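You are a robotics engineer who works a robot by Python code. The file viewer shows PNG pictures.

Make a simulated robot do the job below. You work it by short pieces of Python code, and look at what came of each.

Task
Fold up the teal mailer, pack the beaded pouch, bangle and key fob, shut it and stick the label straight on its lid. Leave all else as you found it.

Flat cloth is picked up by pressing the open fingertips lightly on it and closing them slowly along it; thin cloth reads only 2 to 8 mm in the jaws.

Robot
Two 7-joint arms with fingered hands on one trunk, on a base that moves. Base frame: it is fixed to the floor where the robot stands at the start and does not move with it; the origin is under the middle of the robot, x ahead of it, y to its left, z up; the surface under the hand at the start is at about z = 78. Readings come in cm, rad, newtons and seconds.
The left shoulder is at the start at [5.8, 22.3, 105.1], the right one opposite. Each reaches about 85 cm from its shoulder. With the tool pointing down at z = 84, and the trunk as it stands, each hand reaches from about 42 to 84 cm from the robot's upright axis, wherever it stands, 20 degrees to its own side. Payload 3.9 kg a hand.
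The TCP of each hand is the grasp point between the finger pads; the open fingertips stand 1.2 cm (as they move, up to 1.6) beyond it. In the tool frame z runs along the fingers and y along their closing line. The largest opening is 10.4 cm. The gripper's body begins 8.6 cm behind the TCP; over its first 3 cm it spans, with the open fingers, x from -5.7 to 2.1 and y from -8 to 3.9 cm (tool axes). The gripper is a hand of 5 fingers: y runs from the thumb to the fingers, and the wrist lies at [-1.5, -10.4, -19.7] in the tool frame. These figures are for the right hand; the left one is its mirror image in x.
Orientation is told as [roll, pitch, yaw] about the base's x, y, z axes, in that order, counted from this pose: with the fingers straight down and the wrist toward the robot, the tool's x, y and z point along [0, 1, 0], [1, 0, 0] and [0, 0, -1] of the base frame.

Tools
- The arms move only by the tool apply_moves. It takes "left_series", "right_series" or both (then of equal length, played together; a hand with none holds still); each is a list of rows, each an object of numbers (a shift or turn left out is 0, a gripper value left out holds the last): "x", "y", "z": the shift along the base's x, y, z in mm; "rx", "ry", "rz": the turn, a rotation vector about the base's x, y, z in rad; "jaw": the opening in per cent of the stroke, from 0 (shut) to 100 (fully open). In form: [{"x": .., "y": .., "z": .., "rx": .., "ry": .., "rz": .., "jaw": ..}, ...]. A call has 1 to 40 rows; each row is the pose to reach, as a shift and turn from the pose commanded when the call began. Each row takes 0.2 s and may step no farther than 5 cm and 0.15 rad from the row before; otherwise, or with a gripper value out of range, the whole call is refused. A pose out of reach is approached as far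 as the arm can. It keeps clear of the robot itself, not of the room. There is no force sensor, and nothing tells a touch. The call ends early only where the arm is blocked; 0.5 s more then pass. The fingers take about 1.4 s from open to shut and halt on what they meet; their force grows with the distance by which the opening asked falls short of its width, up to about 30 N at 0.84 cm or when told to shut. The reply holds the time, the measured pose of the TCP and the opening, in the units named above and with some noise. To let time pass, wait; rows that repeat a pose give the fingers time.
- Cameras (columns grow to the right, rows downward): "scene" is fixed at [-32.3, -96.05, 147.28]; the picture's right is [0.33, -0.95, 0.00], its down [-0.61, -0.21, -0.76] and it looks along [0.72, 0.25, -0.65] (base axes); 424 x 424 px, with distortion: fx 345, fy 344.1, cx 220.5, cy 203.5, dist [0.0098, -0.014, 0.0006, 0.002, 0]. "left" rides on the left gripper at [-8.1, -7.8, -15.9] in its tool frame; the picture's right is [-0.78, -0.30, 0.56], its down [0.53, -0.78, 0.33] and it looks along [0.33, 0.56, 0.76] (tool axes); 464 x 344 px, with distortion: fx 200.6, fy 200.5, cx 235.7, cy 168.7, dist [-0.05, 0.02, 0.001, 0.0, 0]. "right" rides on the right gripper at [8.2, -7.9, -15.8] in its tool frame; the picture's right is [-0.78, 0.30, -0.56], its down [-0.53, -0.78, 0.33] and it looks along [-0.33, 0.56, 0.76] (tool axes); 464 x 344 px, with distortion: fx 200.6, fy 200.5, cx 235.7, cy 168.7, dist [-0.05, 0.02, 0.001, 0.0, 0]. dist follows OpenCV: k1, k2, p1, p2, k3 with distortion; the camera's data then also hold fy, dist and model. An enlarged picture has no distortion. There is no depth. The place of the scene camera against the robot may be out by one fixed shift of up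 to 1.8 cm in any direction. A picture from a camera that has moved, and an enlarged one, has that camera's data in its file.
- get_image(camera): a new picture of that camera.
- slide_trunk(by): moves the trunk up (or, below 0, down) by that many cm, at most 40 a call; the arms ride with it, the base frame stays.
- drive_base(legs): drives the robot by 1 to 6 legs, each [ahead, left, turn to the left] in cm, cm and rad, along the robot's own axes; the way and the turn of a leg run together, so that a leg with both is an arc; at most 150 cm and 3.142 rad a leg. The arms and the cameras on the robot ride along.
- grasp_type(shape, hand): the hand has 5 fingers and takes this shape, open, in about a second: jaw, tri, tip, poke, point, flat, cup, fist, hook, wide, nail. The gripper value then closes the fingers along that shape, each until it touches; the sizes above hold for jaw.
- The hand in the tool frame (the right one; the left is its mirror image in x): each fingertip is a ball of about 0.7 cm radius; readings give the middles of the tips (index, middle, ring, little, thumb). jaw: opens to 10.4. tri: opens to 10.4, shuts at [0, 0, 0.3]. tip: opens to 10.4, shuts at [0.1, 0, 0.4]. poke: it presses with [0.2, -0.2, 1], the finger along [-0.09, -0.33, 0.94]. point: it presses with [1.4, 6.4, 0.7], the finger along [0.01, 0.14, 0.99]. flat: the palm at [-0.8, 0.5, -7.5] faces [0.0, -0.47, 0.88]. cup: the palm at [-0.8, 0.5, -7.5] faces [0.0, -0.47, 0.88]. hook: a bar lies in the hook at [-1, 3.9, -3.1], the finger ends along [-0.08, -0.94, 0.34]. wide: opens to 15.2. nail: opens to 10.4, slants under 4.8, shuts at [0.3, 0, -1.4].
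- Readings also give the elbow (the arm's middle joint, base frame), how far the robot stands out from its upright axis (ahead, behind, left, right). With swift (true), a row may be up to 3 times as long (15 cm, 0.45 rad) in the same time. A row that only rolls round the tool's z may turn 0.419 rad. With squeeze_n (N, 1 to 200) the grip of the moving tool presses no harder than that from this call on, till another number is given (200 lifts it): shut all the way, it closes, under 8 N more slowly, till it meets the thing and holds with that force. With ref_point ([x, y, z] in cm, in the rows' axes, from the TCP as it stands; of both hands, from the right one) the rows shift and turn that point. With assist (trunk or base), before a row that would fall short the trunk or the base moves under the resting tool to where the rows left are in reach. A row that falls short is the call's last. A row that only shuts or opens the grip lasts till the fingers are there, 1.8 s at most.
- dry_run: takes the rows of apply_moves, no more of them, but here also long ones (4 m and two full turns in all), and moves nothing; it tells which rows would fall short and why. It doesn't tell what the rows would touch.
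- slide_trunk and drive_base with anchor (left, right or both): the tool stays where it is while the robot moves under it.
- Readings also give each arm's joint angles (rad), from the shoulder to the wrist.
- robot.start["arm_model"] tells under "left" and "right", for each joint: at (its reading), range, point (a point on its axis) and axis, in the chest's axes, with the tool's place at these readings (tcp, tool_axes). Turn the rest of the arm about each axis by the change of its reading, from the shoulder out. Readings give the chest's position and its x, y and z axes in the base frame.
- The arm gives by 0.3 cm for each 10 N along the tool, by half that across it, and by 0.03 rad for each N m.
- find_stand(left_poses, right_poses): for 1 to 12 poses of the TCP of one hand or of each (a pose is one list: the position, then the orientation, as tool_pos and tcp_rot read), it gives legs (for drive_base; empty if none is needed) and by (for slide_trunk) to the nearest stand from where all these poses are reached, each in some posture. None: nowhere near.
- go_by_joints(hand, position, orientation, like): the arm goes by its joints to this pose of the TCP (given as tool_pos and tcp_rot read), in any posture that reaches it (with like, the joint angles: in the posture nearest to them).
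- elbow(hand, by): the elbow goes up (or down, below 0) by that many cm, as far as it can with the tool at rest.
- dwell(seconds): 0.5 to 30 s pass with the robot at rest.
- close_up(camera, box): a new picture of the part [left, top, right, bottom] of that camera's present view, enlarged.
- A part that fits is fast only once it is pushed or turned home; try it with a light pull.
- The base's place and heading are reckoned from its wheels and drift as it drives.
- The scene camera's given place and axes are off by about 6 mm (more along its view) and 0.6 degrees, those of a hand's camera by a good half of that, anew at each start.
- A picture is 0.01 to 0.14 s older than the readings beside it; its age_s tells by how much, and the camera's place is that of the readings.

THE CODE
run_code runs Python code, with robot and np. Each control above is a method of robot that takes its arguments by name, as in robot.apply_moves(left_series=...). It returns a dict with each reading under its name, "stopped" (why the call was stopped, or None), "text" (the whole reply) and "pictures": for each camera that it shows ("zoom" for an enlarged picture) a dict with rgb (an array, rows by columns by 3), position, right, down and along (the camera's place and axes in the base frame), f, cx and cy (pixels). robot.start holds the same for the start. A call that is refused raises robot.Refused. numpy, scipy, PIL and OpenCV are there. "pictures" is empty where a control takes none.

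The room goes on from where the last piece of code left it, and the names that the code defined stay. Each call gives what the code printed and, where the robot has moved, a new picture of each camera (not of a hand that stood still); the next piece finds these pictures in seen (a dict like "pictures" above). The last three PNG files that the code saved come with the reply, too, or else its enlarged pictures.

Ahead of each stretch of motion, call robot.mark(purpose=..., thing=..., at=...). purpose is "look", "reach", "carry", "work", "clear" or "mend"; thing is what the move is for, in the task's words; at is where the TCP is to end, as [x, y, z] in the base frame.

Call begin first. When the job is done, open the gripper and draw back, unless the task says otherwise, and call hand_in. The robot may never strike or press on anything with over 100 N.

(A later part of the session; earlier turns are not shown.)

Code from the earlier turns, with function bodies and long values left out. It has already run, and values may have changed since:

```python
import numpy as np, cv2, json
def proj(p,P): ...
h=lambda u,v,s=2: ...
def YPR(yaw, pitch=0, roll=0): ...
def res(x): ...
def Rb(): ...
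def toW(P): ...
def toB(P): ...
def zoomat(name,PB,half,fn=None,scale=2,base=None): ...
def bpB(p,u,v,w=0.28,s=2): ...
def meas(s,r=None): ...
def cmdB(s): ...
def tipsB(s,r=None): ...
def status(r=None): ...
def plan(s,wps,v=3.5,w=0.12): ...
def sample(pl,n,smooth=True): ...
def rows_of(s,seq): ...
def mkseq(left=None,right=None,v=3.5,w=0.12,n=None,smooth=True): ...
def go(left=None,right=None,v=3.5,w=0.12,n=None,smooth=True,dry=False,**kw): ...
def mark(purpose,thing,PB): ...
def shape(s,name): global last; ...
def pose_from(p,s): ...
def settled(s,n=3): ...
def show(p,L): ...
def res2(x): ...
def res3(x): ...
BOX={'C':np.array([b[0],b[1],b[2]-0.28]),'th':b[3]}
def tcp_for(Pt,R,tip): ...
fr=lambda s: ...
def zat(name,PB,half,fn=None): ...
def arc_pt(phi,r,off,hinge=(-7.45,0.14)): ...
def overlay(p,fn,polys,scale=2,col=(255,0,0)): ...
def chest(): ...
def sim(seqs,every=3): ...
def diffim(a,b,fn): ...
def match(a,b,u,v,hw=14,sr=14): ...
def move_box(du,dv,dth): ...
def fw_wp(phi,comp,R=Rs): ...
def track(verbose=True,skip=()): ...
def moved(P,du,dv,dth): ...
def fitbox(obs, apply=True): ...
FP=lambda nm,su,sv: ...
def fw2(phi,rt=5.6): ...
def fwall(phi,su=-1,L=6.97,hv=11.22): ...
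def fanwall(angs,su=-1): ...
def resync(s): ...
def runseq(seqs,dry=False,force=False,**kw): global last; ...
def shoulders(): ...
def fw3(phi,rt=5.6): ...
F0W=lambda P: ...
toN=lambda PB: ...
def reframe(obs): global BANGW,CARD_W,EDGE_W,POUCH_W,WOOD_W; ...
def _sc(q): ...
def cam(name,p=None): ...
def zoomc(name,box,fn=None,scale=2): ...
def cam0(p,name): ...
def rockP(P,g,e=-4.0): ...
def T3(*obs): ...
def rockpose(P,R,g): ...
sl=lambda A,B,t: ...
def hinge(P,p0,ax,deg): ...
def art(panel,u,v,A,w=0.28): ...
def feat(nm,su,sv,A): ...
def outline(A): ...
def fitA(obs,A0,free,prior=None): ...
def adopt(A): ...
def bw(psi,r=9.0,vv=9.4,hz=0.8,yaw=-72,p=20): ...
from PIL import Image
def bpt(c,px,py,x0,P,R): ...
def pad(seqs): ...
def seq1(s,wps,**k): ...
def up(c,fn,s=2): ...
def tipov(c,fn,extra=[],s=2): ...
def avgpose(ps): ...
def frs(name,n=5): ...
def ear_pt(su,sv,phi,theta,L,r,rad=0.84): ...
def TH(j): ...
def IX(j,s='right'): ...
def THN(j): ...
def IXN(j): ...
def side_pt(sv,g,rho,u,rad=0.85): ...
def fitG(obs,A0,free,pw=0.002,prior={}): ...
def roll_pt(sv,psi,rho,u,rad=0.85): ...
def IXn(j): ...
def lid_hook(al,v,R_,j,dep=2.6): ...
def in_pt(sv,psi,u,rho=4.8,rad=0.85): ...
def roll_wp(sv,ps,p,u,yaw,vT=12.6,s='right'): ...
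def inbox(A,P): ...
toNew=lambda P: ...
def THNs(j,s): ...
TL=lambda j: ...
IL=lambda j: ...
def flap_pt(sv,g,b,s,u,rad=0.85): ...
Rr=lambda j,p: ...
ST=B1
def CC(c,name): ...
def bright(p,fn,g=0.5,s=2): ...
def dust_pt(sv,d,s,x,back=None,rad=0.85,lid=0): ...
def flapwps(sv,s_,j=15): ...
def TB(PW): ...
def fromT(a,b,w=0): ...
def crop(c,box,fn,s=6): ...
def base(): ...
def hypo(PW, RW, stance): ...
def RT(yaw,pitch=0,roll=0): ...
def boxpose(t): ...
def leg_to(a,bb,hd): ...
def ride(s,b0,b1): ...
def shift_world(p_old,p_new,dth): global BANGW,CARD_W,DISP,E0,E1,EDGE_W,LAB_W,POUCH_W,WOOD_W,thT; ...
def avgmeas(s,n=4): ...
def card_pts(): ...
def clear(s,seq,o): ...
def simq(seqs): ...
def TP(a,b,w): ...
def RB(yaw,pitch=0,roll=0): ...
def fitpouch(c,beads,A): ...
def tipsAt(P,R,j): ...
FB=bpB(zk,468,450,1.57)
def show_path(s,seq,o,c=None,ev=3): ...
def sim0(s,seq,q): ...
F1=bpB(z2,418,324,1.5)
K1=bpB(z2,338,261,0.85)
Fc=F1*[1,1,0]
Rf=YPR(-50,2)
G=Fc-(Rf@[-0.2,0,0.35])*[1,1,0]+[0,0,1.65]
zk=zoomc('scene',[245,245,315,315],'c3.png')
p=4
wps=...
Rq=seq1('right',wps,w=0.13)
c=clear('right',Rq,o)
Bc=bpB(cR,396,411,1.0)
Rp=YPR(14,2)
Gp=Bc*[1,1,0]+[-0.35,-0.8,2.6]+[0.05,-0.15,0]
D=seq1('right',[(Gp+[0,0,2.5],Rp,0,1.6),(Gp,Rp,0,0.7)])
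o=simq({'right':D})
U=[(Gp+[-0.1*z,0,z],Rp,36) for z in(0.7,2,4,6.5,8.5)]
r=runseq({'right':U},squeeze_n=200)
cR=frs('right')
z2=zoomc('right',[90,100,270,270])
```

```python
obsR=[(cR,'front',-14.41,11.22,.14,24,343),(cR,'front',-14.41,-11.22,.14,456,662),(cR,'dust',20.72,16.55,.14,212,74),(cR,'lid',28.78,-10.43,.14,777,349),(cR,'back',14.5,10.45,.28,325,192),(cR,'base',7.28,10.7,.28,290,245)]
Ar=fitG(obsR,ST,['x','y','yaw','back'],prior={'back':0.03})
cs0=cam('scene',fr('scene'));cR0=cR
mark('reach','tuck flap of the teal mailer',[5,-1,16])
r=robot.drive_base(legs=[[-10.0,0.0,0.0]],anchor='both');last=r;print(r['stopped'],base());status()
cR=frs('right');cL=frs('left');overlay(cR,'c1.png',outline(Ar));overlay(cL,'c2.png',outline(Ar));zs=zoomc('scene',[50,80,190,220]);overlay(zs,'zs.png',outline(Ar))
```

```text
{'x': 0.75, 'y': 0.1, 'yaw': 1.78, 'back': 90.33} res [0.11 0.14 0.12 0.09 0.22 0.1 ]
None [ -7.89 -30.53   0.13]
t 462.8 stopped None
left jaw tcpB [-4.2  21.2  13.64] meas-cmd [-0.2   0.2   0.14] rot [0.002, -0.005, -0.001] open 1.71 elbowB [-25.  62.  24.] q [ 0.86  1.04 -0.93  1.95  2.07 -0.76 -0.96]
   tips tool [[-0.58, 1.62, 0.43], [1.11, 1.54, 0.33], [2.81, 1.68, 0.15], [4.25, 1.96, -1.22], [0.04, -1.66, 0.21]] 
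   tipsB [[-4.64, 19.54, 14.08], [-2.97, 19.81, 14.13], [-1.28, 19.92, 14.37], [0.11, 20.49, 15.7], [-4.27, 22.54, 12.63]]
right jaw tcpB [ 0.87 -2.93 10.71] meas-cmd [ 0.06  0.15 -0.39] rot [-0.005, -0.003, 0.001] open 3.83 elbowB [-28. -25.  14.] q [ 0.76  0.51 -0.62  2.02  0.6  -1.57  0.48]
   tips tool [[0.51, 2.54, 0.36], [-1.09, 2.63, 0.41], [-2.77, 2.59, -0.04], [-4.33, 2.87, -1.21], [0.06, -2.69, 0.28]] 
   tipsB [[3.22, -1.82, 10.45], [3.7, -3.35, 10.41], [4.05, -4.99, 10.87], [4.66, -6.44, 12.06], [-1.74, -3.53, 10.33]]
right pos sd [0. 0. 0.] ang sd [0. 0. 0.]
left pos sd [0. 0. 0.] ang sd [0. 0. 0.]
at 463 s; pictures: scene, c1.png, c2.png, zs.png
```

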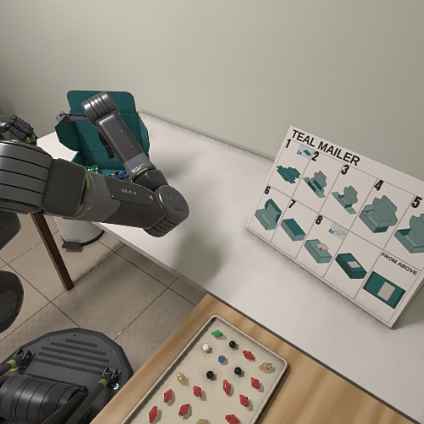

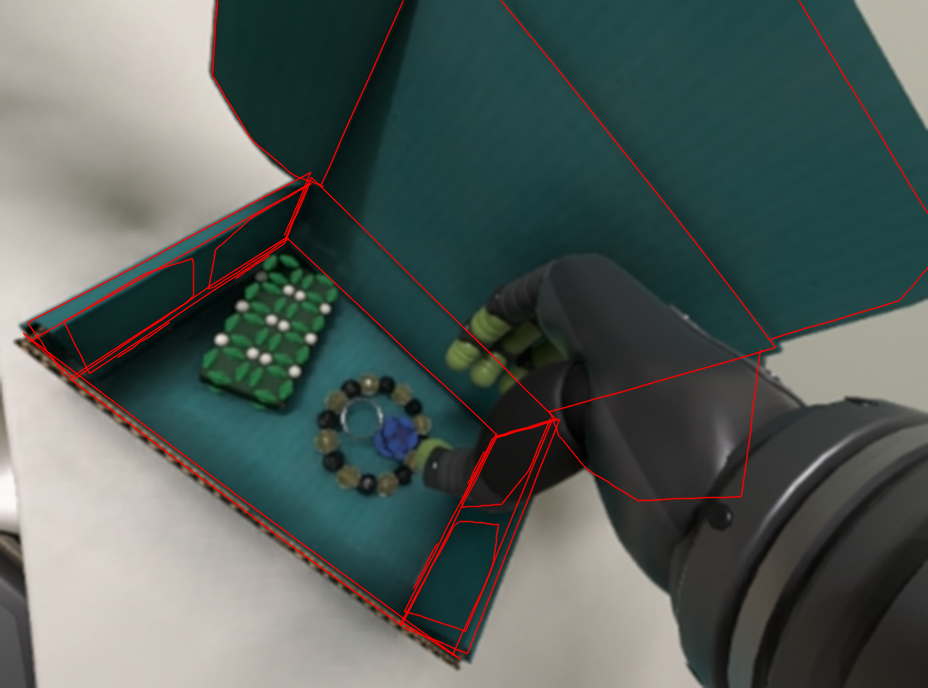

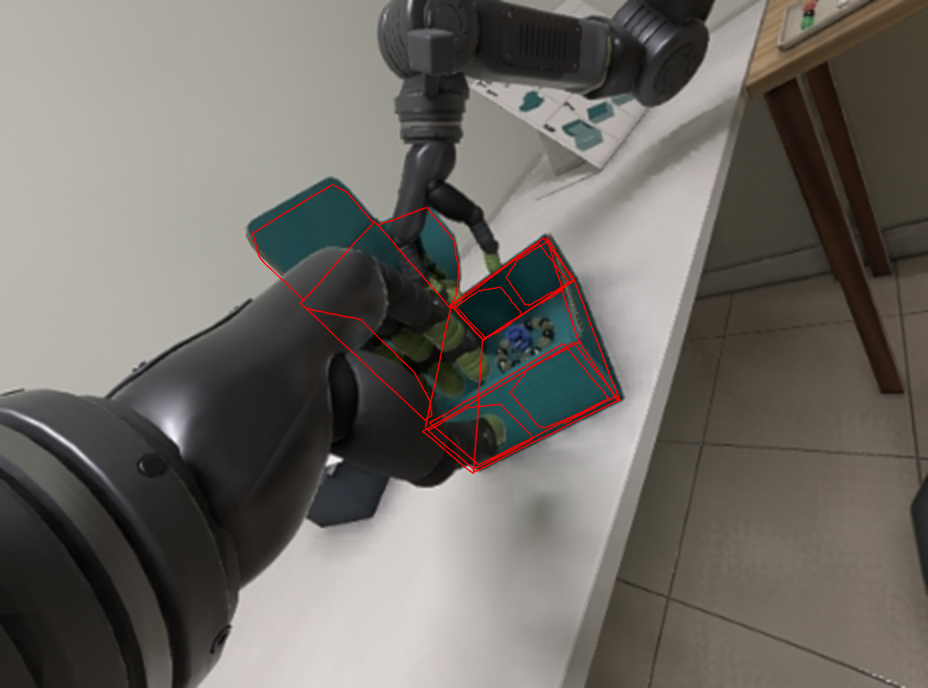

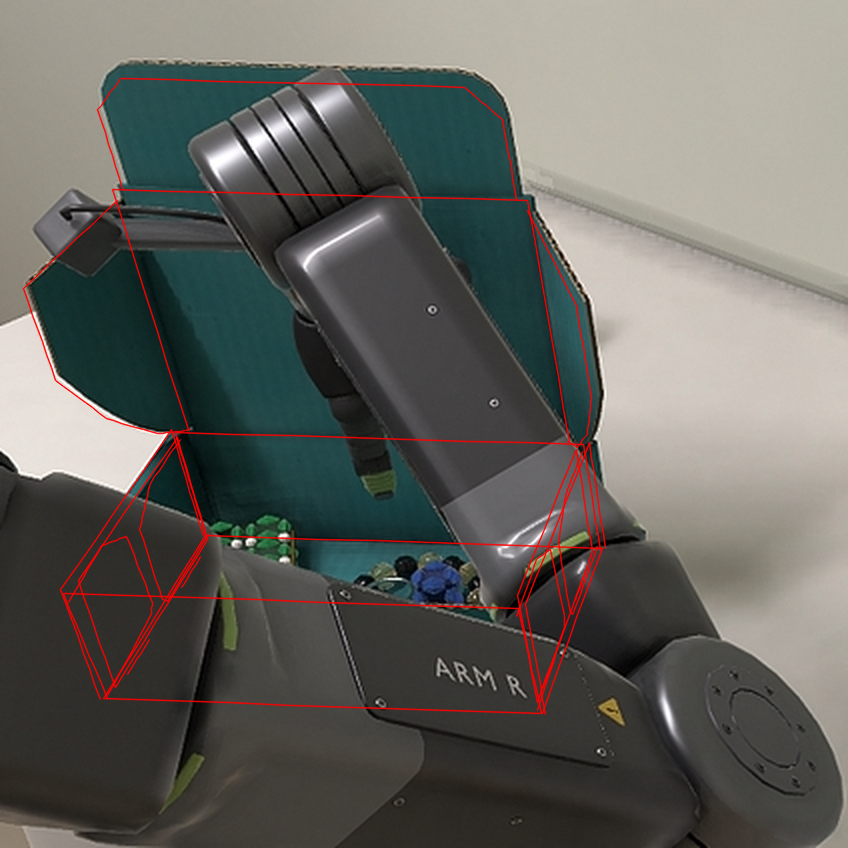

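```python
obsR=[(cR,'front',-14.41,11.22,.14,21,343),(cR,'front',-14.41,-11.22,.14,456,664),(cR,'dust',20.72,16.55,.14,211,74),(cR,'lid',28.78,-10.43,.14,780,351),(cR,'back',14.5,10.45,.28,325,192),(cR,'base',7.28,10.7,.28,290,245)]
obsL=[(cL,'front',-14.41,-11.22,.14,549,235),(cL,'outer',-7.48,11.7,0,623,399),(cL,'outer',7.48,11.7,0,477,470),(cL,'dust',25.95,-16.53,.14,428,207),(cL,'lid',28.78,-10.43,.14,379,222)]
obsS=[(zs,'lid',28.78,10.43,.14,118,185),(zs,'lid',28.78,-10.43,.14,533,196),(zs,'dust',25.95,16.53,.14,29,287),(zs,'dust',20.72,16.55,.14,62,378),(zs,'dust',25.95,-16.53,.14,586,292)]
A0=dict(Ar)
for ob in(obsR,obsL,obsS): fitG(ob,A0,['x','y'])
Aa=fitG(obsR+obsL+obsS,A0,['x','y','yaw','back','lid','dL','dR'],prior={'back':0.1})
adopt(Aa);ST.update({k:Aa[k] for k in('back','lid','dL','dR')});ST['tuck']=0
def tuck_pt(t,rho,v,rad=0.85,**k):
    A=dict(ST);A.update(k);A['tuck']=t;return art('tuck',28.7+rho,v,A,w=0.14-rad)
def lid_in(s,v,rad=0.85,**k):
    A=dict(ST);A.update(k);return art('lid',14.5+s,v,A,w=0.14+rad)
print(lid_in(12,0),tuck_pt(0,5.2,0),tuck_pt(0,6.6,0,0),shoulders())
Rf=YPR(4,63);jf=60
F0=tcp_for(lid_in(12.1,0.2)+[-1.0,0,0],Rf,IX(jf));F1=tcp_for(lid_in(12.1,0.2)+[-0.1,0,0],Rf,IX(jf))
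Rq=seq1('right',[(np.array([-1.5,-2,14]),YPR(10,25),45,1.8),(F0+[-1,0,0],YPR(5,55),58,1.8),(F0,Rf,jf,1.0)])
Rl=YPR(-45,20);jl=58
Pp=lambda t,rho,dz=0:tcp_for(tuck_pt(t,rho,-1.2)+[0,0,dz],Rl,IX(jl,'left'))
L=seq1('left',[(np.array([-3,19,24]),YPR(-70,28),35,3.0),(np.array([2,10,31]),YPR(-52,22),55,3.0),(Pp(-9,5.3,5.0),Rl,jl,2.2),(Pp(-9,5.3),Rl,jl,1.3)])
sq=pad({'left':L,'right':Rq});o=simq(sq);show_path('left',sq['left'],o);show_path('right',sq['right'],o)
for P,R,j in L: print(P.round(1),round(j),'thumb',(P+R@TH(j)).round(1),'index',(P+R@IX(j,'left')).round(1),'little',(P+R@[4.3,1+0.047*j,-1.3]).round(1))
```

```text
{'x': 0.64, 'y': -0.09} res [0.06 0.17 0.1  0.1  0.22 0.09]
{'x': 0.46, 'y': -0.19} res [0.14 0.03 0.2  0.25 0.4 ]
{'x': 1.04, 'y': -0.13} res [0.1  0.05 0.12 0.08 0.49]
{'x': 0.53, 'y': -0.16, 'yaw': 1.65, 'back': 89.94, 'lid': 1.51, 'dL': 55.82, 'dR': 56.85} res [0.09 0.27 0.19 0.09 0.14 0.19 0.1  0.08 0.24 0.24 0.62 0.1  0.12 0.09 0.14 0.53]
[ 6.3   0.   19.22] [ 7.81  0.   26.66] [ 6.92  0.   28.03] {'left': array([-41.09,  37.98,  35.53]), 'right': array([-47.14,  -6.22,  35.66])}
0 [-4. 21. 15.] elbow [-23.  63.  25.] [ 21. -40.] wrist [-4. 40. 27.] [ 0.9  1.1 -0.9  2.   2.  -0.7 -0.9] 0.0 
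3 [-3. 19. 24.] elbow [-21.  63.  29.] [ 22. -38.] wrist [-8. 37. 36.] [ 1.2  1.1 -1.   2.2  1.6 -0.7 -0.1] 0.0 
6 [ 0. 13. 30.] elbow [-14.  56.  32.] [ 20. -28.] wrist [-8. 29. 44.] [ 1.5  0.8 -1.1  2.1  1.2 -1.   0.5] 0.0 
9 [ 4.  6. 31.] elbow [-10.  48.  34.] [ 16. -20.] wrist [-6. 20. 46.] [ 1.6  0.5 -1.2  1.9  1.  -1.1  0.7] 0.0 
12 [ 6.  2. 31.] elbow [-9. 43. 35.] [ 12. -16.] wrist [-4. 15. 46.] [ 1.6  0.3 -1.2  1.7  0.9 -1.1  0.7] 0.0 
15 [ 6.  2. 27.] elbow [-9. 43. 33.] [ 12. -17.] wrist [-4. 15. 42.] [ 1.5  0.4 -1.2  1.7  0.9 -1.1  0.8] 0.0 
16 [ 6.  2. 26.] elbow [-9. 43. 32.] [ 12. -17.] wrist [-4. 15. 41.] [ 1.5  0.4 -1.3  1.7  0.8 -1.1  0.8] 0.0 
0 [-0. -3. 12.] elbow [-31. -24.  14.] [-56.   2.] wrist [-12.  -7.  30.] [ 0.7  0.5 -0.6  2.1  0.6 -1.5  0.5] 0.0 
3 [-1. -2. 14.] elbow [-36. -25.  11.] [-60.  -2.] wrist [-19.  -7.  27.] [ 0.5  0.6 -0.6  2.3  0.3 -1.3  0.6] 0.0 
6 [ 1. -1. 16.] elbow [-40. -22.   8.] [-60.  -7.] wrist [-20.  -5.  22.] [ 0.3  0.5 -0.6  2.3 -0.2 -0.9  0.7] 0.0 
9 [ 3. -1. 16.] elbow [-44. -15.   4.] [-56. -14.] wrist [-19.  -4.  16.] [ 0.1  0.3 -0.4  2.1 -0.7 -0.5  0.9] 0.0 
12 [ 3. -1. 16.] elbow [-44. -15.   4.] [-56. -14.] wrist [-19.  -4.  16.] [ 0.1  0.3 -0.4  2.1 -0.7 -0.5  0.9] 0.0 
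15 [ 3. -1. 16.] elbow [-44. -15.   4.] [-56. -14.] wrist [-19.  -4.  16.] [ 0.1  0.3 -0.4  2.1 -0.7 -0.5  0.9] 0.0 
16 [ 3. -1. 16.] elbow [-44. -15.   4.] [-56. -14.] wrist [-19.  -4.  16.] [ 0.1  0.3 -0.4  2.1 -0.7 -0.5  0.9] 0.0 
[-3.9 21.2 15.2] 20 thumb [-4.  22.7 14.1] index [-4.3 19.5 15.8] little [ 0.5 20.6 17.3]
[-3.7 20.8 18.4] 25 thumb [-4.  22.5 17.2] index [-4.  18.8 19.1] little [ 0.7 20.3 20.6]
[-3.4 20.  21.3] 30 thumb [-3.9 21.9 19.9] index [-3.5 17.8 22. ] little [ 1.1 19.7 23.6]
[-3.1 19.1 23.7] 34 thumb [-3.8 21.2 22.3] index [-2.8 16.7 24.6] little [ 1.6 19.  26.1]
[-2.4 17.8 25.9] 39 thumb [-3.4 20.  24.4] index [-1.9 15.1 26.9] little [ 2.4 17.7 28.4]
[-1.2 15.6 28.2] 44 thumb [-2.4 18.  26.6] index [-0.4 12.8 29.1] little [ 3.7 15.7 30.6]
[ 0.3 13.1 30. ] 49 thumb [-1.3 15.6 28.4] index [ 1.4 10.1 30.9] little [ 5.2 13.3 32.5]
[ 1.6 10.7 30.9] 53 thumb [-0.3 13.3 29.3] index [ 3.1  7.6 31.9] little [ 6.7 11.  33.5]
[ 2.8  8.5 31. ] 55 thumb [ 0.7 11.1 29.4] index [ 4.6  5.4 32. ] little [ 8.   9.  33.5]
[ 4.2  5.9 30.9] 56 thumb [ 2.   8.5 29.4] index [ 6.1  2.9 31.9] little [ 9.4  6.5 33.5]
[ 5.5  3.6 30.9] 57 thumb [ 3.2  6.2 29.3] index [ 7.4  0.6 31.8] little [10.7  4.3 33.4]
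[ 6.3  2.1 30.7] 58 thumb [ 3.9  4.6 29.2] index [ 8.4 -0.9 31.7] little [11.5  2.9 33.2]
[ 6.5  1.8 30.5] 58 thumb [ 4.   4.3 29. ] index [ 8.6 -1.2 31.5] little [11.7  2.7 33. ]
[ 6.5  1.8 29.7] 58 thumb [ 4.   4.3 28.2] index [ 8.6 -1.2 30.6] little [11.7  2.7 32.2]
[ 6.5  1.8 28.3] 58 thumb [ 4.   4.3 26.8] index [ 8.6 -1.2 29.2] little [11.7  2.7 30.8]
[ 6.5  1.8 26.6] 58 thumb [ 4.   4.3 25. ] index [ 8.6 -1.2 27.5] little [11.7  2.7 29.1]
[ 6.5  1.8 25.7] 58 thumb [ 4.   4.3 24.1] index [ 8.6 -1.2 26.6] little [11.7  2.7 28.1]
at 463 s; pictures: none, as the robot has not moved
```

```python
mark('reach','tuck flap of the teal mailer',L[-1][0])
r=runseq(sq);status()
cR=frs('right');cL=frs('left');overlay(cR,'c1.png',outline(ST));overlay(cL,'c2.png',outline(ST));zs=zoomc('scene',[40,50,200,210]);overlay(zs,'zs.png',outline(ST))
```

```text
t 467.3 stopped None
left jaw tcpB [ 6.22  2.   25.69] meas-cmd [-0.27  0.22  0.04] rot [0.003, 0.0, -0.006] open 6.08 elbowB [-9. 43. 32.] q [ 1.49  0.36 -1.22  1.75  0.84 -1.11  0.74]
   tips tool [[-0.64, 3.72, 0.4], [1.06, 3.79, 0.38], [2.83, 3.78, -0.02], [4.34, 3.93, -1.2], [-0.01, -3.79, 0.35]] 
   tipsB [[8.32, -1.04, 26.58], [9.57, 0.12, 26.63], [10.73, 1.46, 27.0], [11.62, 2.71, 28.17], [3.79, 4.44, 24.08]]
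right jaw tcpB [ 3.19 -0.48 15.89] meas-cmd [-0.09  0.06 -0.19] rot [-0.0, -0.001, -0.003] open 6.23 elbowB [-45. -15.   4.] q [ 0.14  0.29 -0.46  2.11 -0.7  -0.47  0.89]
   tips tool [[0.61, 3.74, 0.4], [-1.06, 3.78, 0.39], [-2.89, 3.87, 0.01], [-4.33, 3.98, -1.25], [0.02, -3.87, 0.3]] 
   tipsB [[5.19, 0.27, 19.05], [5.31, -1.4, 19.09], [5.14, -3.24, 19.34], [4.16, -4.75, 20.01], [1.7, -0.56, 12.31]]
right pos sd [0. 0. 0.] ang sd [0. 0. 0.]
left pos sd [0. 0. 0.] ang sd [0. 0. 0.]
at 467 s; pictures: scene, right, left, c1.png, c2.png, zs.png
```

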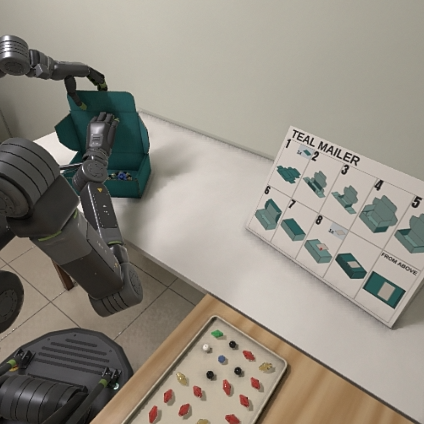

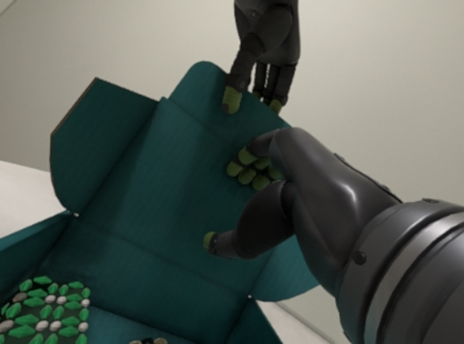

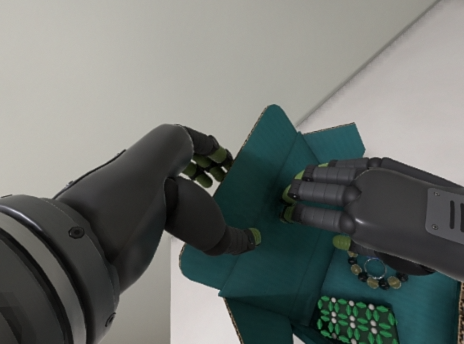

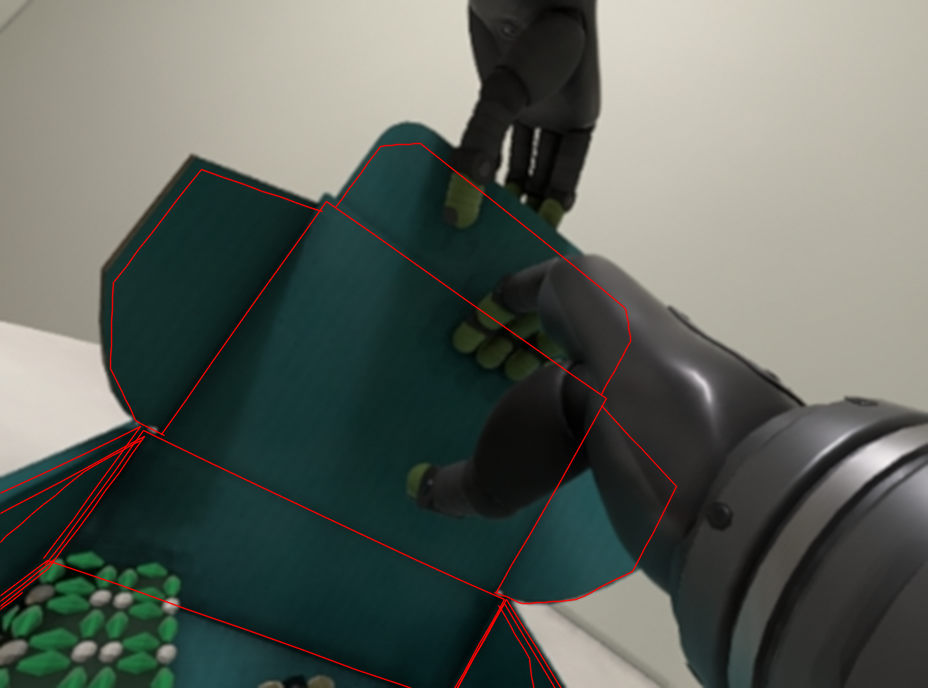

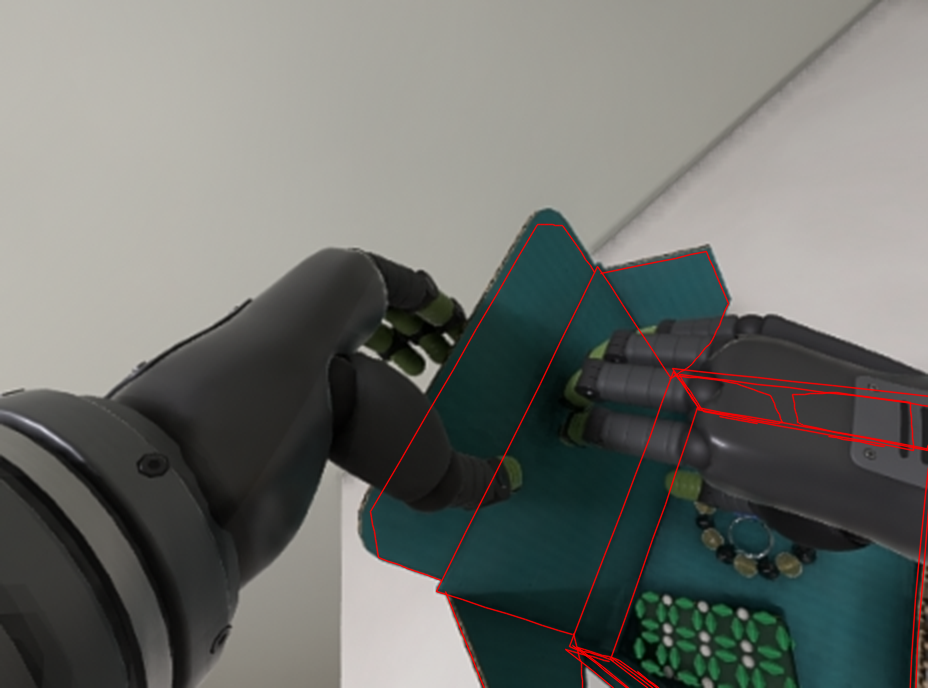

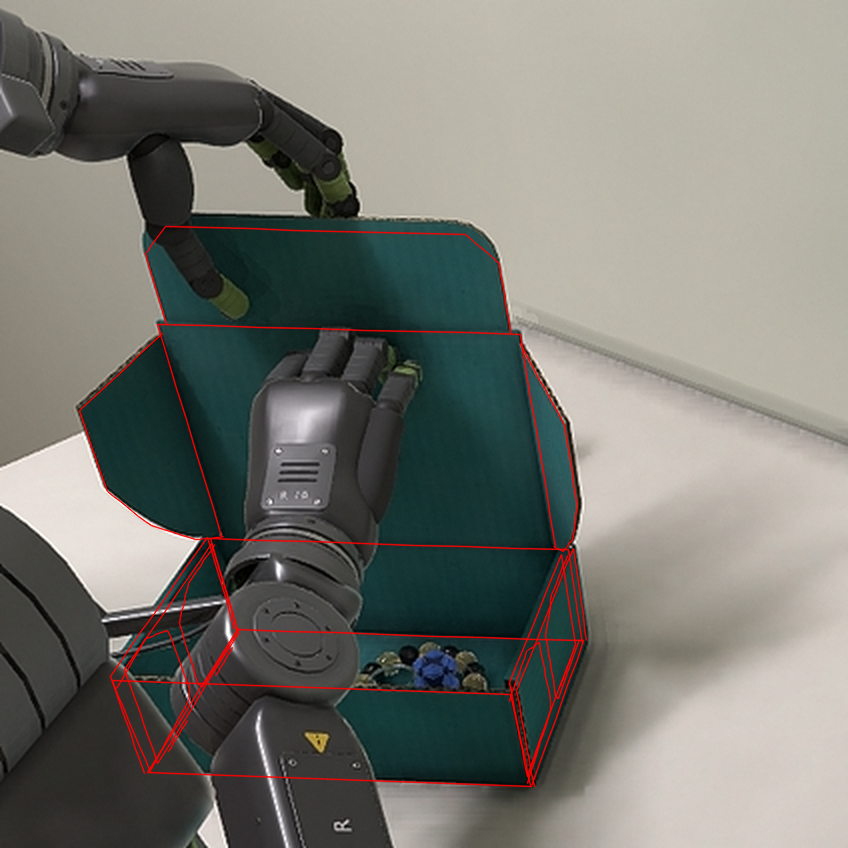

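```python
F1=F0+[1.05,0,0.3]
L=[(Pp(-4,5.3),Rl,jl),(Pp(0,5.3),Rl,jl)]+[(Pp(t,5.3-0.45*t/48),Rl,jl) for t in np.linspace(4,48,10)]
Rq=[(F0+[0.5,0,0.15],Rf,jf),(F1,Rf,jf)]
sq=pad({'left':L,'right':Rq})
mark('work','tuck flap of the teal mailer (crease it)',L[-1][0])
r=runseq(sq);status()
cR=frs('right');cL=frs('left');up(cR,'c1.png');up(cL,'c2.png');zs=zoomc('scene',[40,50,200,210],'zs.png')
```

```text
t 470.2 stopped None
left jaw tcpB [ 1.95  2.05 24.67] meas-cmd [0.13 0.27 0.35] rot [-0.002, -0.003, 0.004] open 6.15 elbowB [-9. 44. 31.] q [ 1.47  0.38 -1.24  1.91  0.75 -1.19  0.88]
   tips tool [[-0.57, 3.99, 0.36], [1.06, 3.79, 0.38], [2.83, 3.78, -0.02], [4.34, 3.93, -1.2], [-0.01, -3.79, 0.35]] 
   tipsB [[4.29, -1.08, 25.72], [5.31, 0.21, 25.63], [6.46, 1.57, 26.0], [7.33, 2.83, 27.16], [-0.49, 4.47, 23.04]]
right jaw tcpB [ 4.15 -0.36 15.92] meas-cmd [-0.17  0.18 -0.46] rot [-0.0, -0.001, -0.003] open 6.15 elbowB [-43. -15.   4.] q [ 0.16  0.28 -0.46  2.08 -0.69 -0.46  0.88]
   tips tool [[0.62, 3.68, 0.42], [-1.14, 3.65, 0.42], [-2.89, 3.87, 0.01], [-4.33, 3.98, -1.25], [0.02, -3.87, 0.3]] 
   tipsB [[6.15, 0.39, 19.02], [6.25, -1.36, 18.99], [6.1, -3.13, 19.37], [5.13, -4.64, 20.04], [2.67, -0.45, 12.34]]
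right pos sd [0. 0. 0.] ang sd [0. 0. 0.]
left pos sd [0. 0. 0.] ang sd [0. 0. 0.]
at 471 s; pictures: scene, right, left, c1.png, c2.png, zs.png
```

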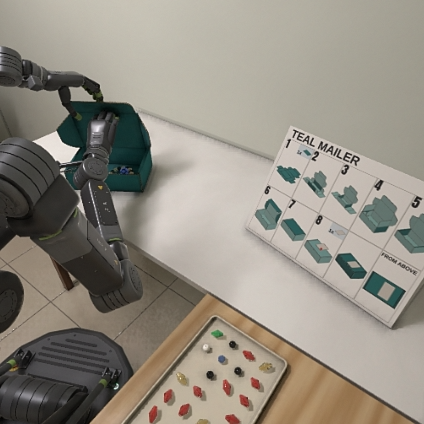

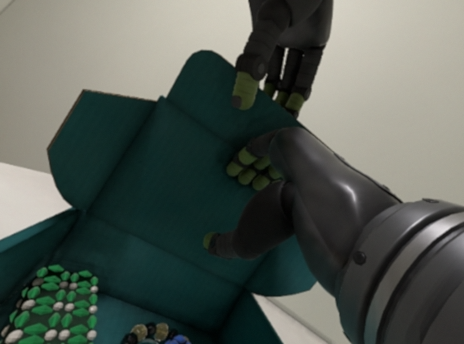

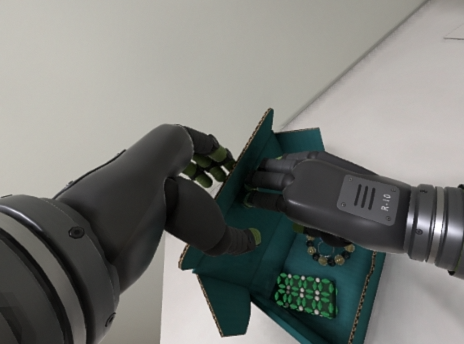

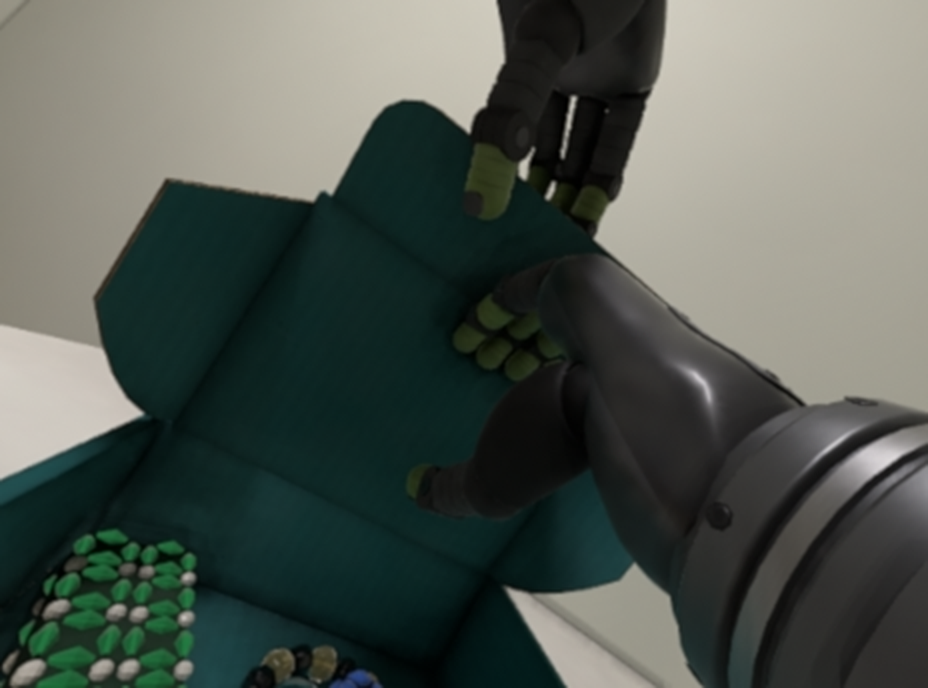

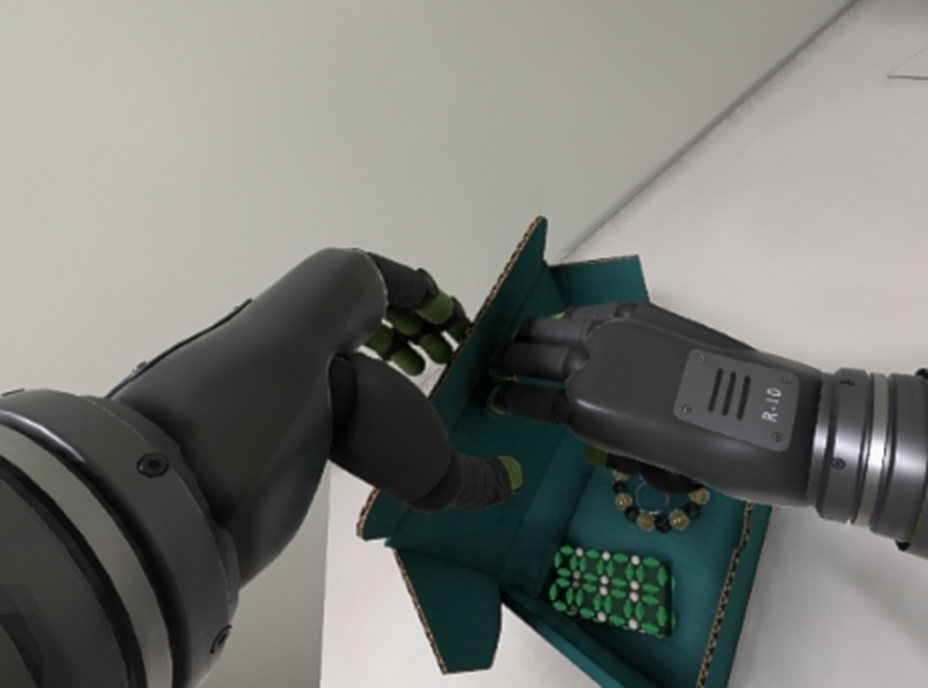

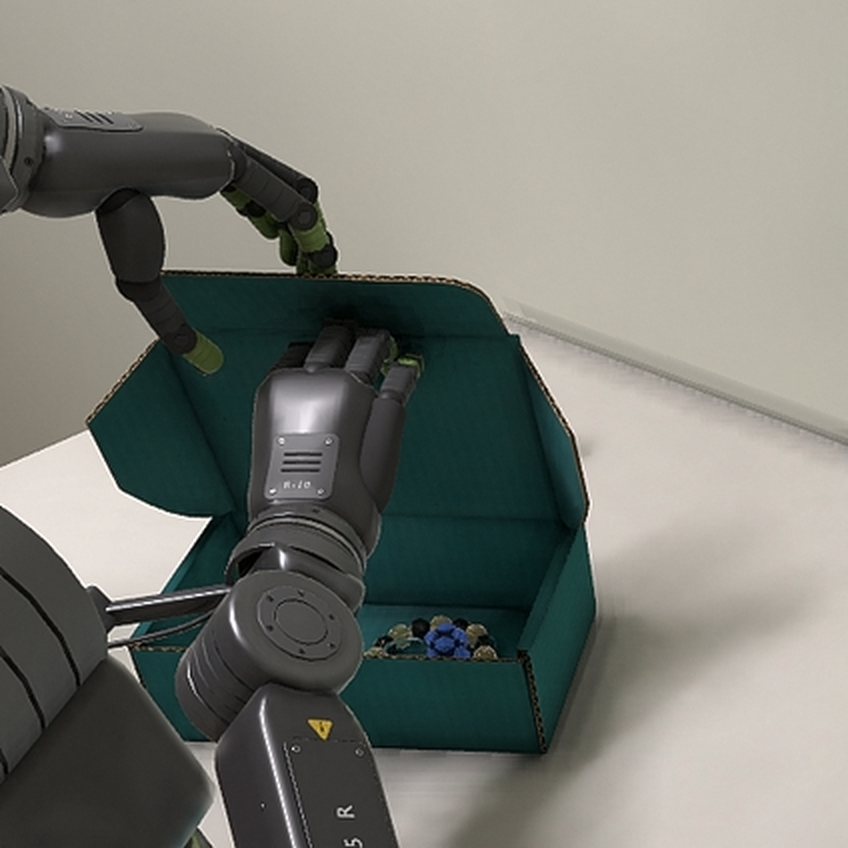

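```python
print(ST, BOX)
status()
```

```text
{'back': np.float64(89.93575171799114), 'front': 85.7, 'x': 0.0, 'y': 0.0, 'z': 0, 'yaw': 0.0, 'pitch': 0, 'roll': 0, 'lid': np.float64(1.5073689117170195), 'dL': np.float64(55.82258955571232), 'beL': 90, 'oL': 90, 'oR': 90, 'feR': 90, 'beR': 90, 'sR': 90, 'iR': 90, 'feL': 90, 'sL': 90, 'iL': 90, 'dR': np.float64(56.84883265602313), 'tuck': 0} {'C': array([ 41.83, -33.38,  78.09]), 'th': np.float64(0.2709562713834276)}
t 470.2 stopped None
left jaw tcpB [ 1.95  2.05 24.67] meas-cmd [0.13 0.27 0.35] rot [-0.002, -0.003, 0.004] open 6.15 elbowB [-9. 44. 31.] q [ 1.47  0.38 -1.24  1.91  0.75 -1.19  0.88]
   tips tool [[-0.57, 3.99, 0.36], [1.06, 3.79, 0.38], [2.83, 3.78, -0.02], [4.34, 3.93, -1.2], [-0.01, -3.79, 0.35]] 
   tipsB [[4.29, -1.08, 25.72], [5.31, 0.21, 25.63], [6.46, 1.57, 26.0], [7.33, 2.83, 27.16], [-0.49, 4.47, 23.04]]
right jaw tcpB [ 4.15 -0.36 15.92] meas-cmd [-0.17  0.18 -0.46] rot [-0.0, -0.001, -0.003] open 6.15 elbowB [-43. -15.   4.] q [ 0.16  0.28 -0.46  2.08 -0.69 -0.46  0.88]
   tips tool [[0.62, 3.68, 0.42], [-1.14, 3.65, 0.42], [-2.89, 3.87, 0.01], [-4.33, 3.98, -1.25], [0.02, -3.87, 0.3]] 
   tipsB [[6.15, 0.39, 19.02], [6.25, -1.36, 18.99], [6.1, -3.13, 19.37], [5.13, -4.64, 20.04], [2.67, -0.45, 12.34]]
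at 471 s; pictures: none, as the robot has not moved
```

```python
zs=zoomc('scene',[40,50,200,210],'zs.png')
cL=frs('left');cR=frs('right')
up(cL,'c1.png') if False else None
Image.fromarray(cL['rgb']).resize((928,688),Image.LANCZOS).save('c1.png')
Image.fromarray(cR['rgb']).resize((928,688),Image.LANCZOS).save('c2.png')
print(zs['rgb'].shape)
```

```text
left pos sd [0. 0. 0.] ang sd [0. 0. 0.]
right pos sd [0. 0. 0.] ang sd [0. 0. 0.]
(424, 424, 3)
at 471 s; pictures: zs.png, c1.png, c2.png
```

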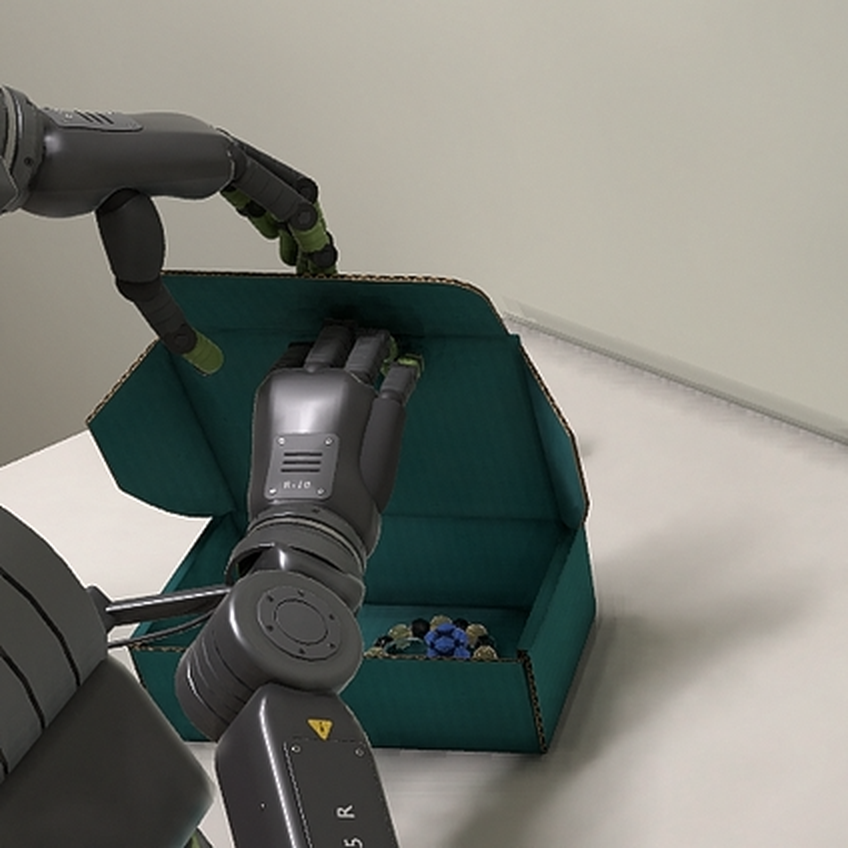

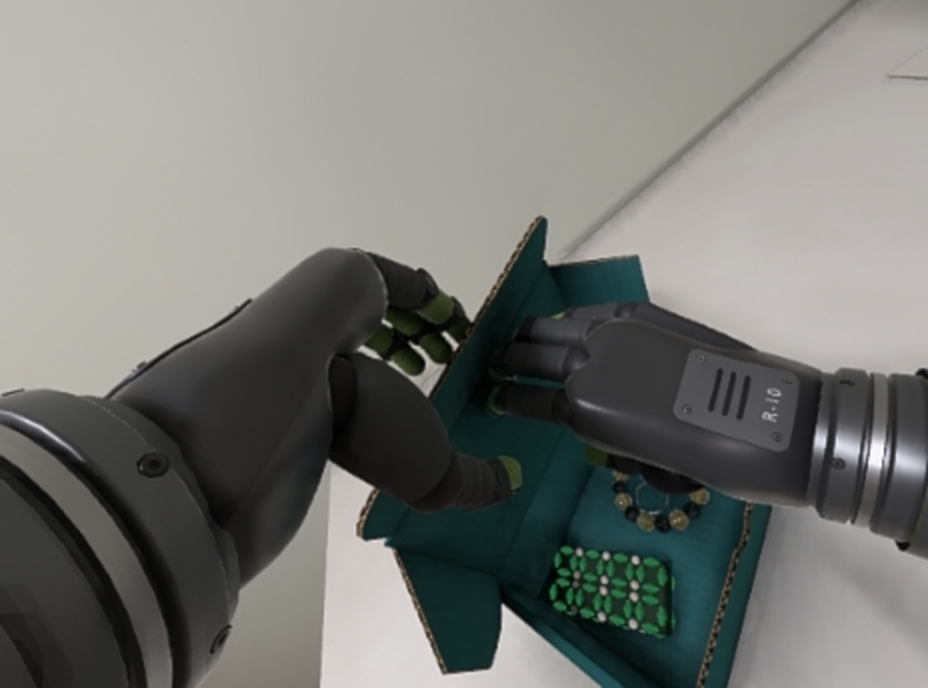

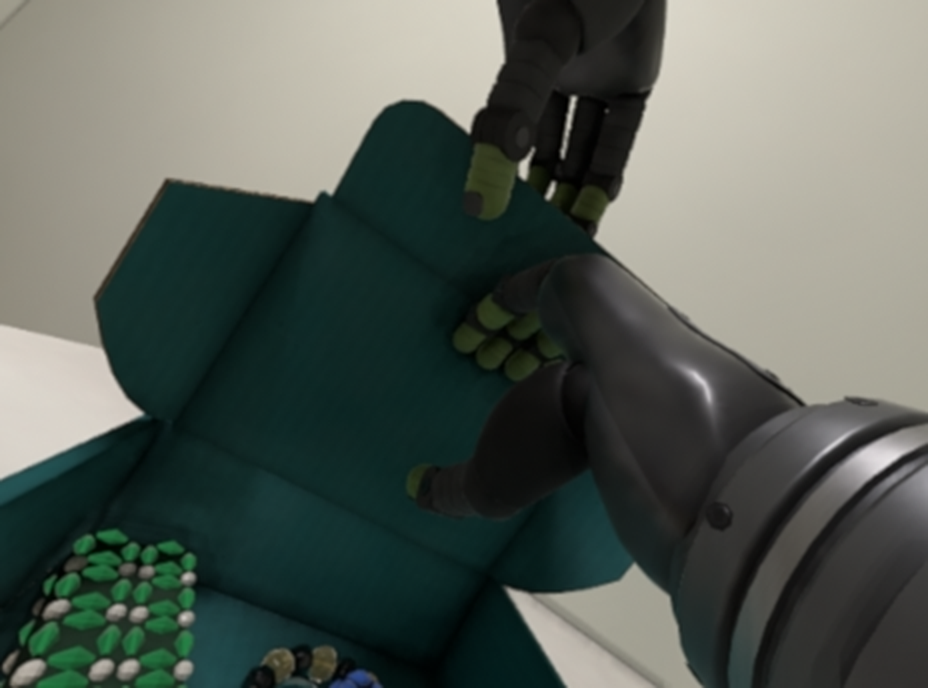

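```python
obs=[(zs,'lid',28.78,-10.43,0.14,517,335),(zs,'dust',25.95,16.53,0.14,87,424),(zs,'dust',20.72,16.55,0.14,120,486),(zs,'dust',25.95,-16.53,0.14,574,432),
(zs,'front',-14.41,-11.22,0.14,524,655),(zs,'front',-14.41,11.22,0.14,134,649),(zs,'base',-7.5,-11.74,0.0,545,753),(zs,'base',7.5,-11.74,0.0,596,612),
(cL,'lid',28.78,10.43,0.14,386,543),(cL,'dust',25.95,16.53,0.14,445,672),(cL,'dust',20.72,16.55,0.14,493,667),(cL,'dust',25.95,-16.53,0.14,639,255),(cL,'lid',28.78,-10.43,0.14,549,266),
(cR,'lid',28.78,10.43,0.14,322,192),(cR,'dust',25.95,16.53,0.14,168,178),(cR,'dust',20.72,16.55,0.14,96,298)]
A=fitG(obs,ST,['x','y','yaw','lid','back','dL','dR'],prior={'back':0.05})
for t in (25,35,45):
    pass
A['tuck']=35
overlay(zs,'zs.png',outline(A));overlay(cL,'c1.png',outline(A));overlay(cR,'c2.png',outline(A))
```

```text
{'x': 3.38, 'y': 0.19, 'yaw': 0.6, 'lid': 3.61, 'back': 97.98, 'dL': 56.07, 'dR': 53.44} res [0.19 0.19 0.61 0.21 0.22 0.11 0.3  0.11 0.01 0.13 0.09 0.37 0.52 0.25 0.18 0.16]
at 471 s; pictures: zs.png, c1.png, c2.png
```

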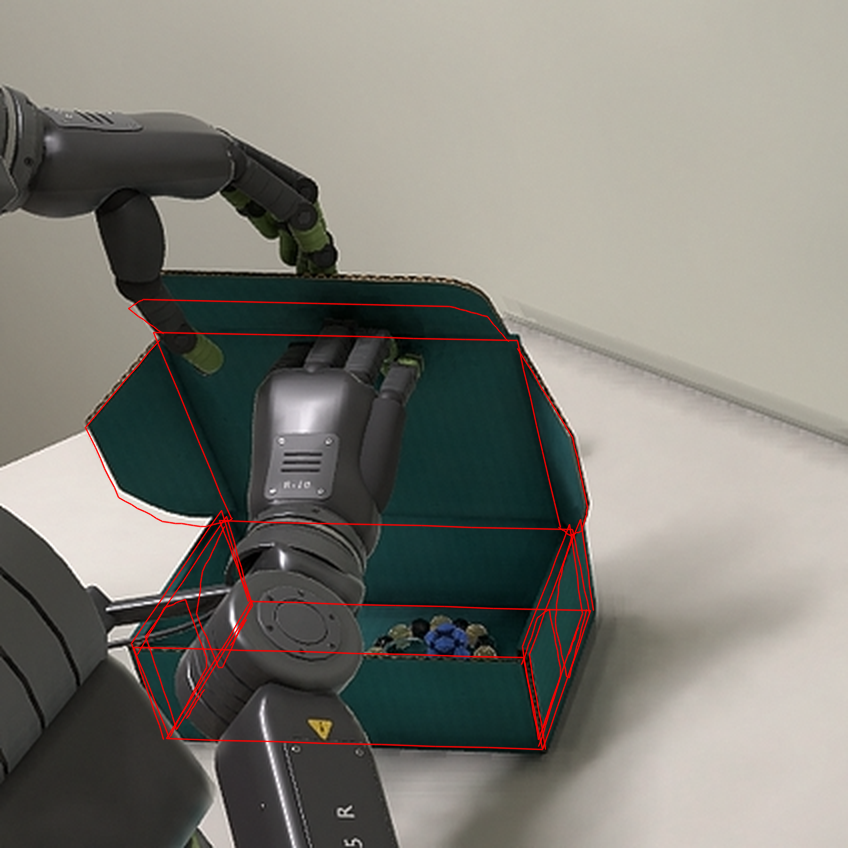

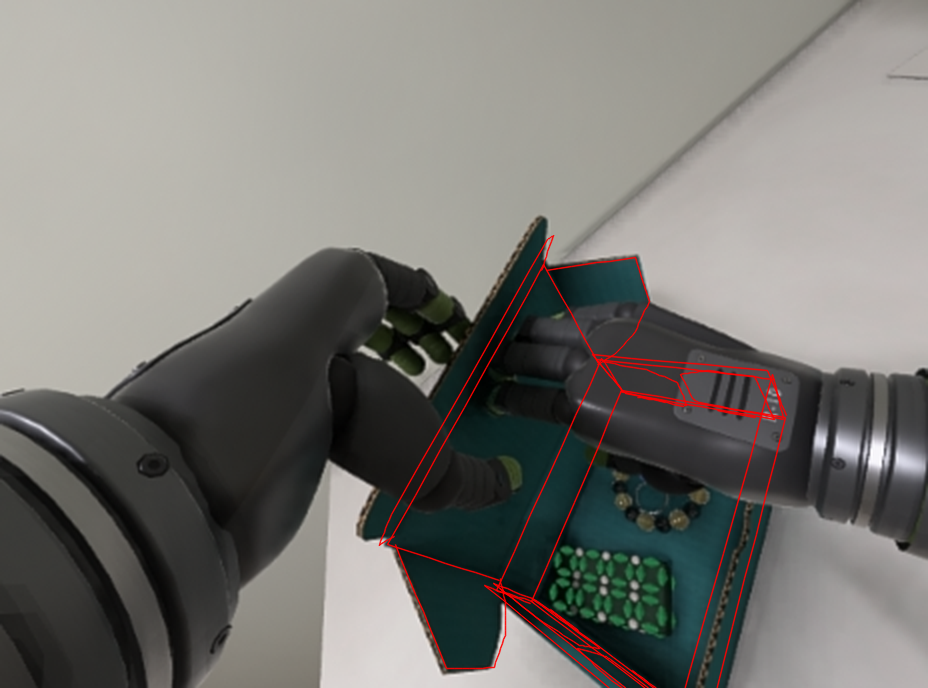

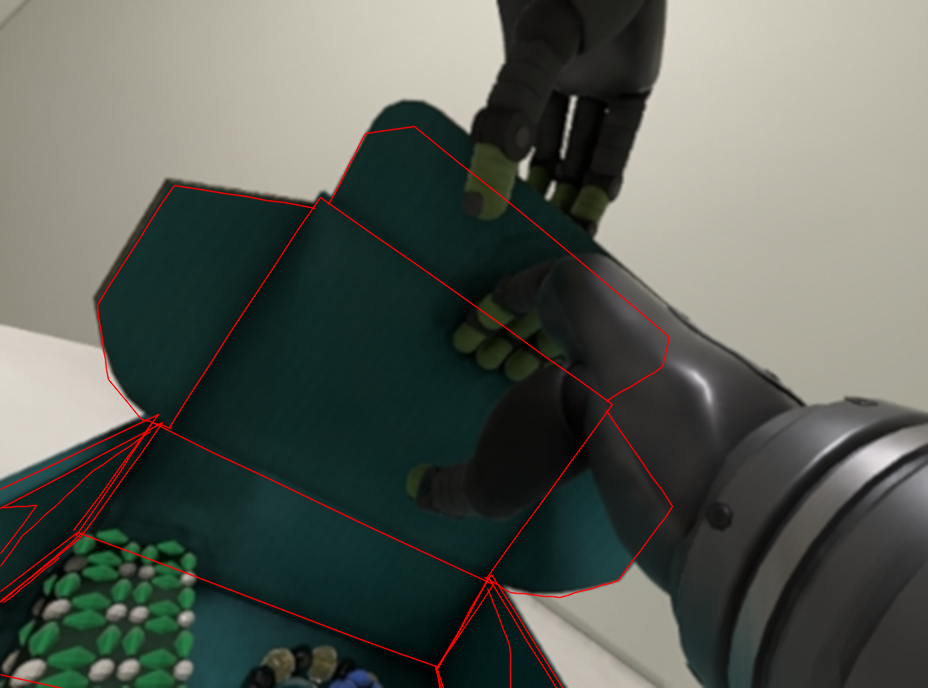

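```python
def edge_res(c,P0,P1,px,py):
    a,b=proj(c,toW(np.array([P0,P1])));p=np.array(h(px,py));d=(b-a)/np.linalg.norm(b-a)
    dist=np.dot(toW((P0+P1)/2)-c['position'],c['along'])
    return float(d[0]*(p-a)[1]-d[1]*(p-a)[0])/c['f']*dist
A=fitG(obs,ST,['x','y','yaw','lid','back','dL','dR'],prior={'back':0.15})
for L in (6.3,6.6,6.9):
  for t in (0,10,15,20,25,30):
    A['tuck']=t;P0,P1=art('tuck',28.7+L,8,A,0.14),art('tuck',28.7+L,-8,A,0.14)
    print(L,t,np.round([edge_res(zs,P0,P1,200,272),edge_res(zs,P0,P1,420,279),edge_res(cL,P0,P1,520,245),edge_res(cL,P0,P1,380,488),edge_res(cR,P0,P1,450,118),edge_res(cR,P0,P1,580,228)],2))
```

```text
{'x': 3.26, 'y': 0.18, 'yaw': 0.89, 'lid': 8.62, 'back': 94.16, 'dL': 55.43, 'dR': 53.56} res [0.16 0.17 0.56 0.21 0.26 0.14 0.33 0.13 0.01 0.14 0.2  0.51 0.6  0.25 0.26 0.21]
6.3 0 [ 1.83  1.97  2.07  2.75 -1.02 -0.98]
6.3 10 [ 1.07  1.22  1.32  1.8  -0.73 -0.72]
6.3 15 [ 0.64  0.79  0.91  1.28 -0.66 -0.66]
6.3 20 [ 0.18  0.33  0.47  0.73 -0.65 -0.65]
6.3 25 [-0.31 -0.16  0.02  0.15 -0.7  -0.69]
6.3 30 [-0.82 -0.68 -0.45 -0.44 -0.8  -0.78]
6.6 0 [ 2.08  2.23  2.25  2.98 -0.7  -0.69]
6.6 10 [ 1.29  1.43  1.47  1.99 -0.38 -0.42]
6.6 15 [ 0.84  0.98  1.04  1.44 -0.31 -0.35]
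6.6 20 [ 0.36  0.5   0.58  0.86 -0.3  -0.34]
6.6 25 [-0.16 -0.02  0.1   0.26 -0.35 -0.38]
6.6 30 [-0.69 -0.55 -0.39 -0.36 -0.45 -0.48]
6.9 0 [ 2.33  2.48  2.44  3.22 -0.37 -0.4 ]
6.9 10 [ 1.5   1.65  1.62  2.18 -0.04 -0.11]
6.9 15 [ 1.03  1.18  1.17  1.61  0.03 -0.05]
6.9 20 [ 0.53  0.67  0.69  1.    0.05 -0.03]
6.9 25 [-0.01  0.13  0.19  0.37 -0.   -0.08]
6.9 30 [-0.57 -0.43 -0.32 -0.28 -0.11 -0.17]
at 471 s; pictures: none, as the robot has not moved
```

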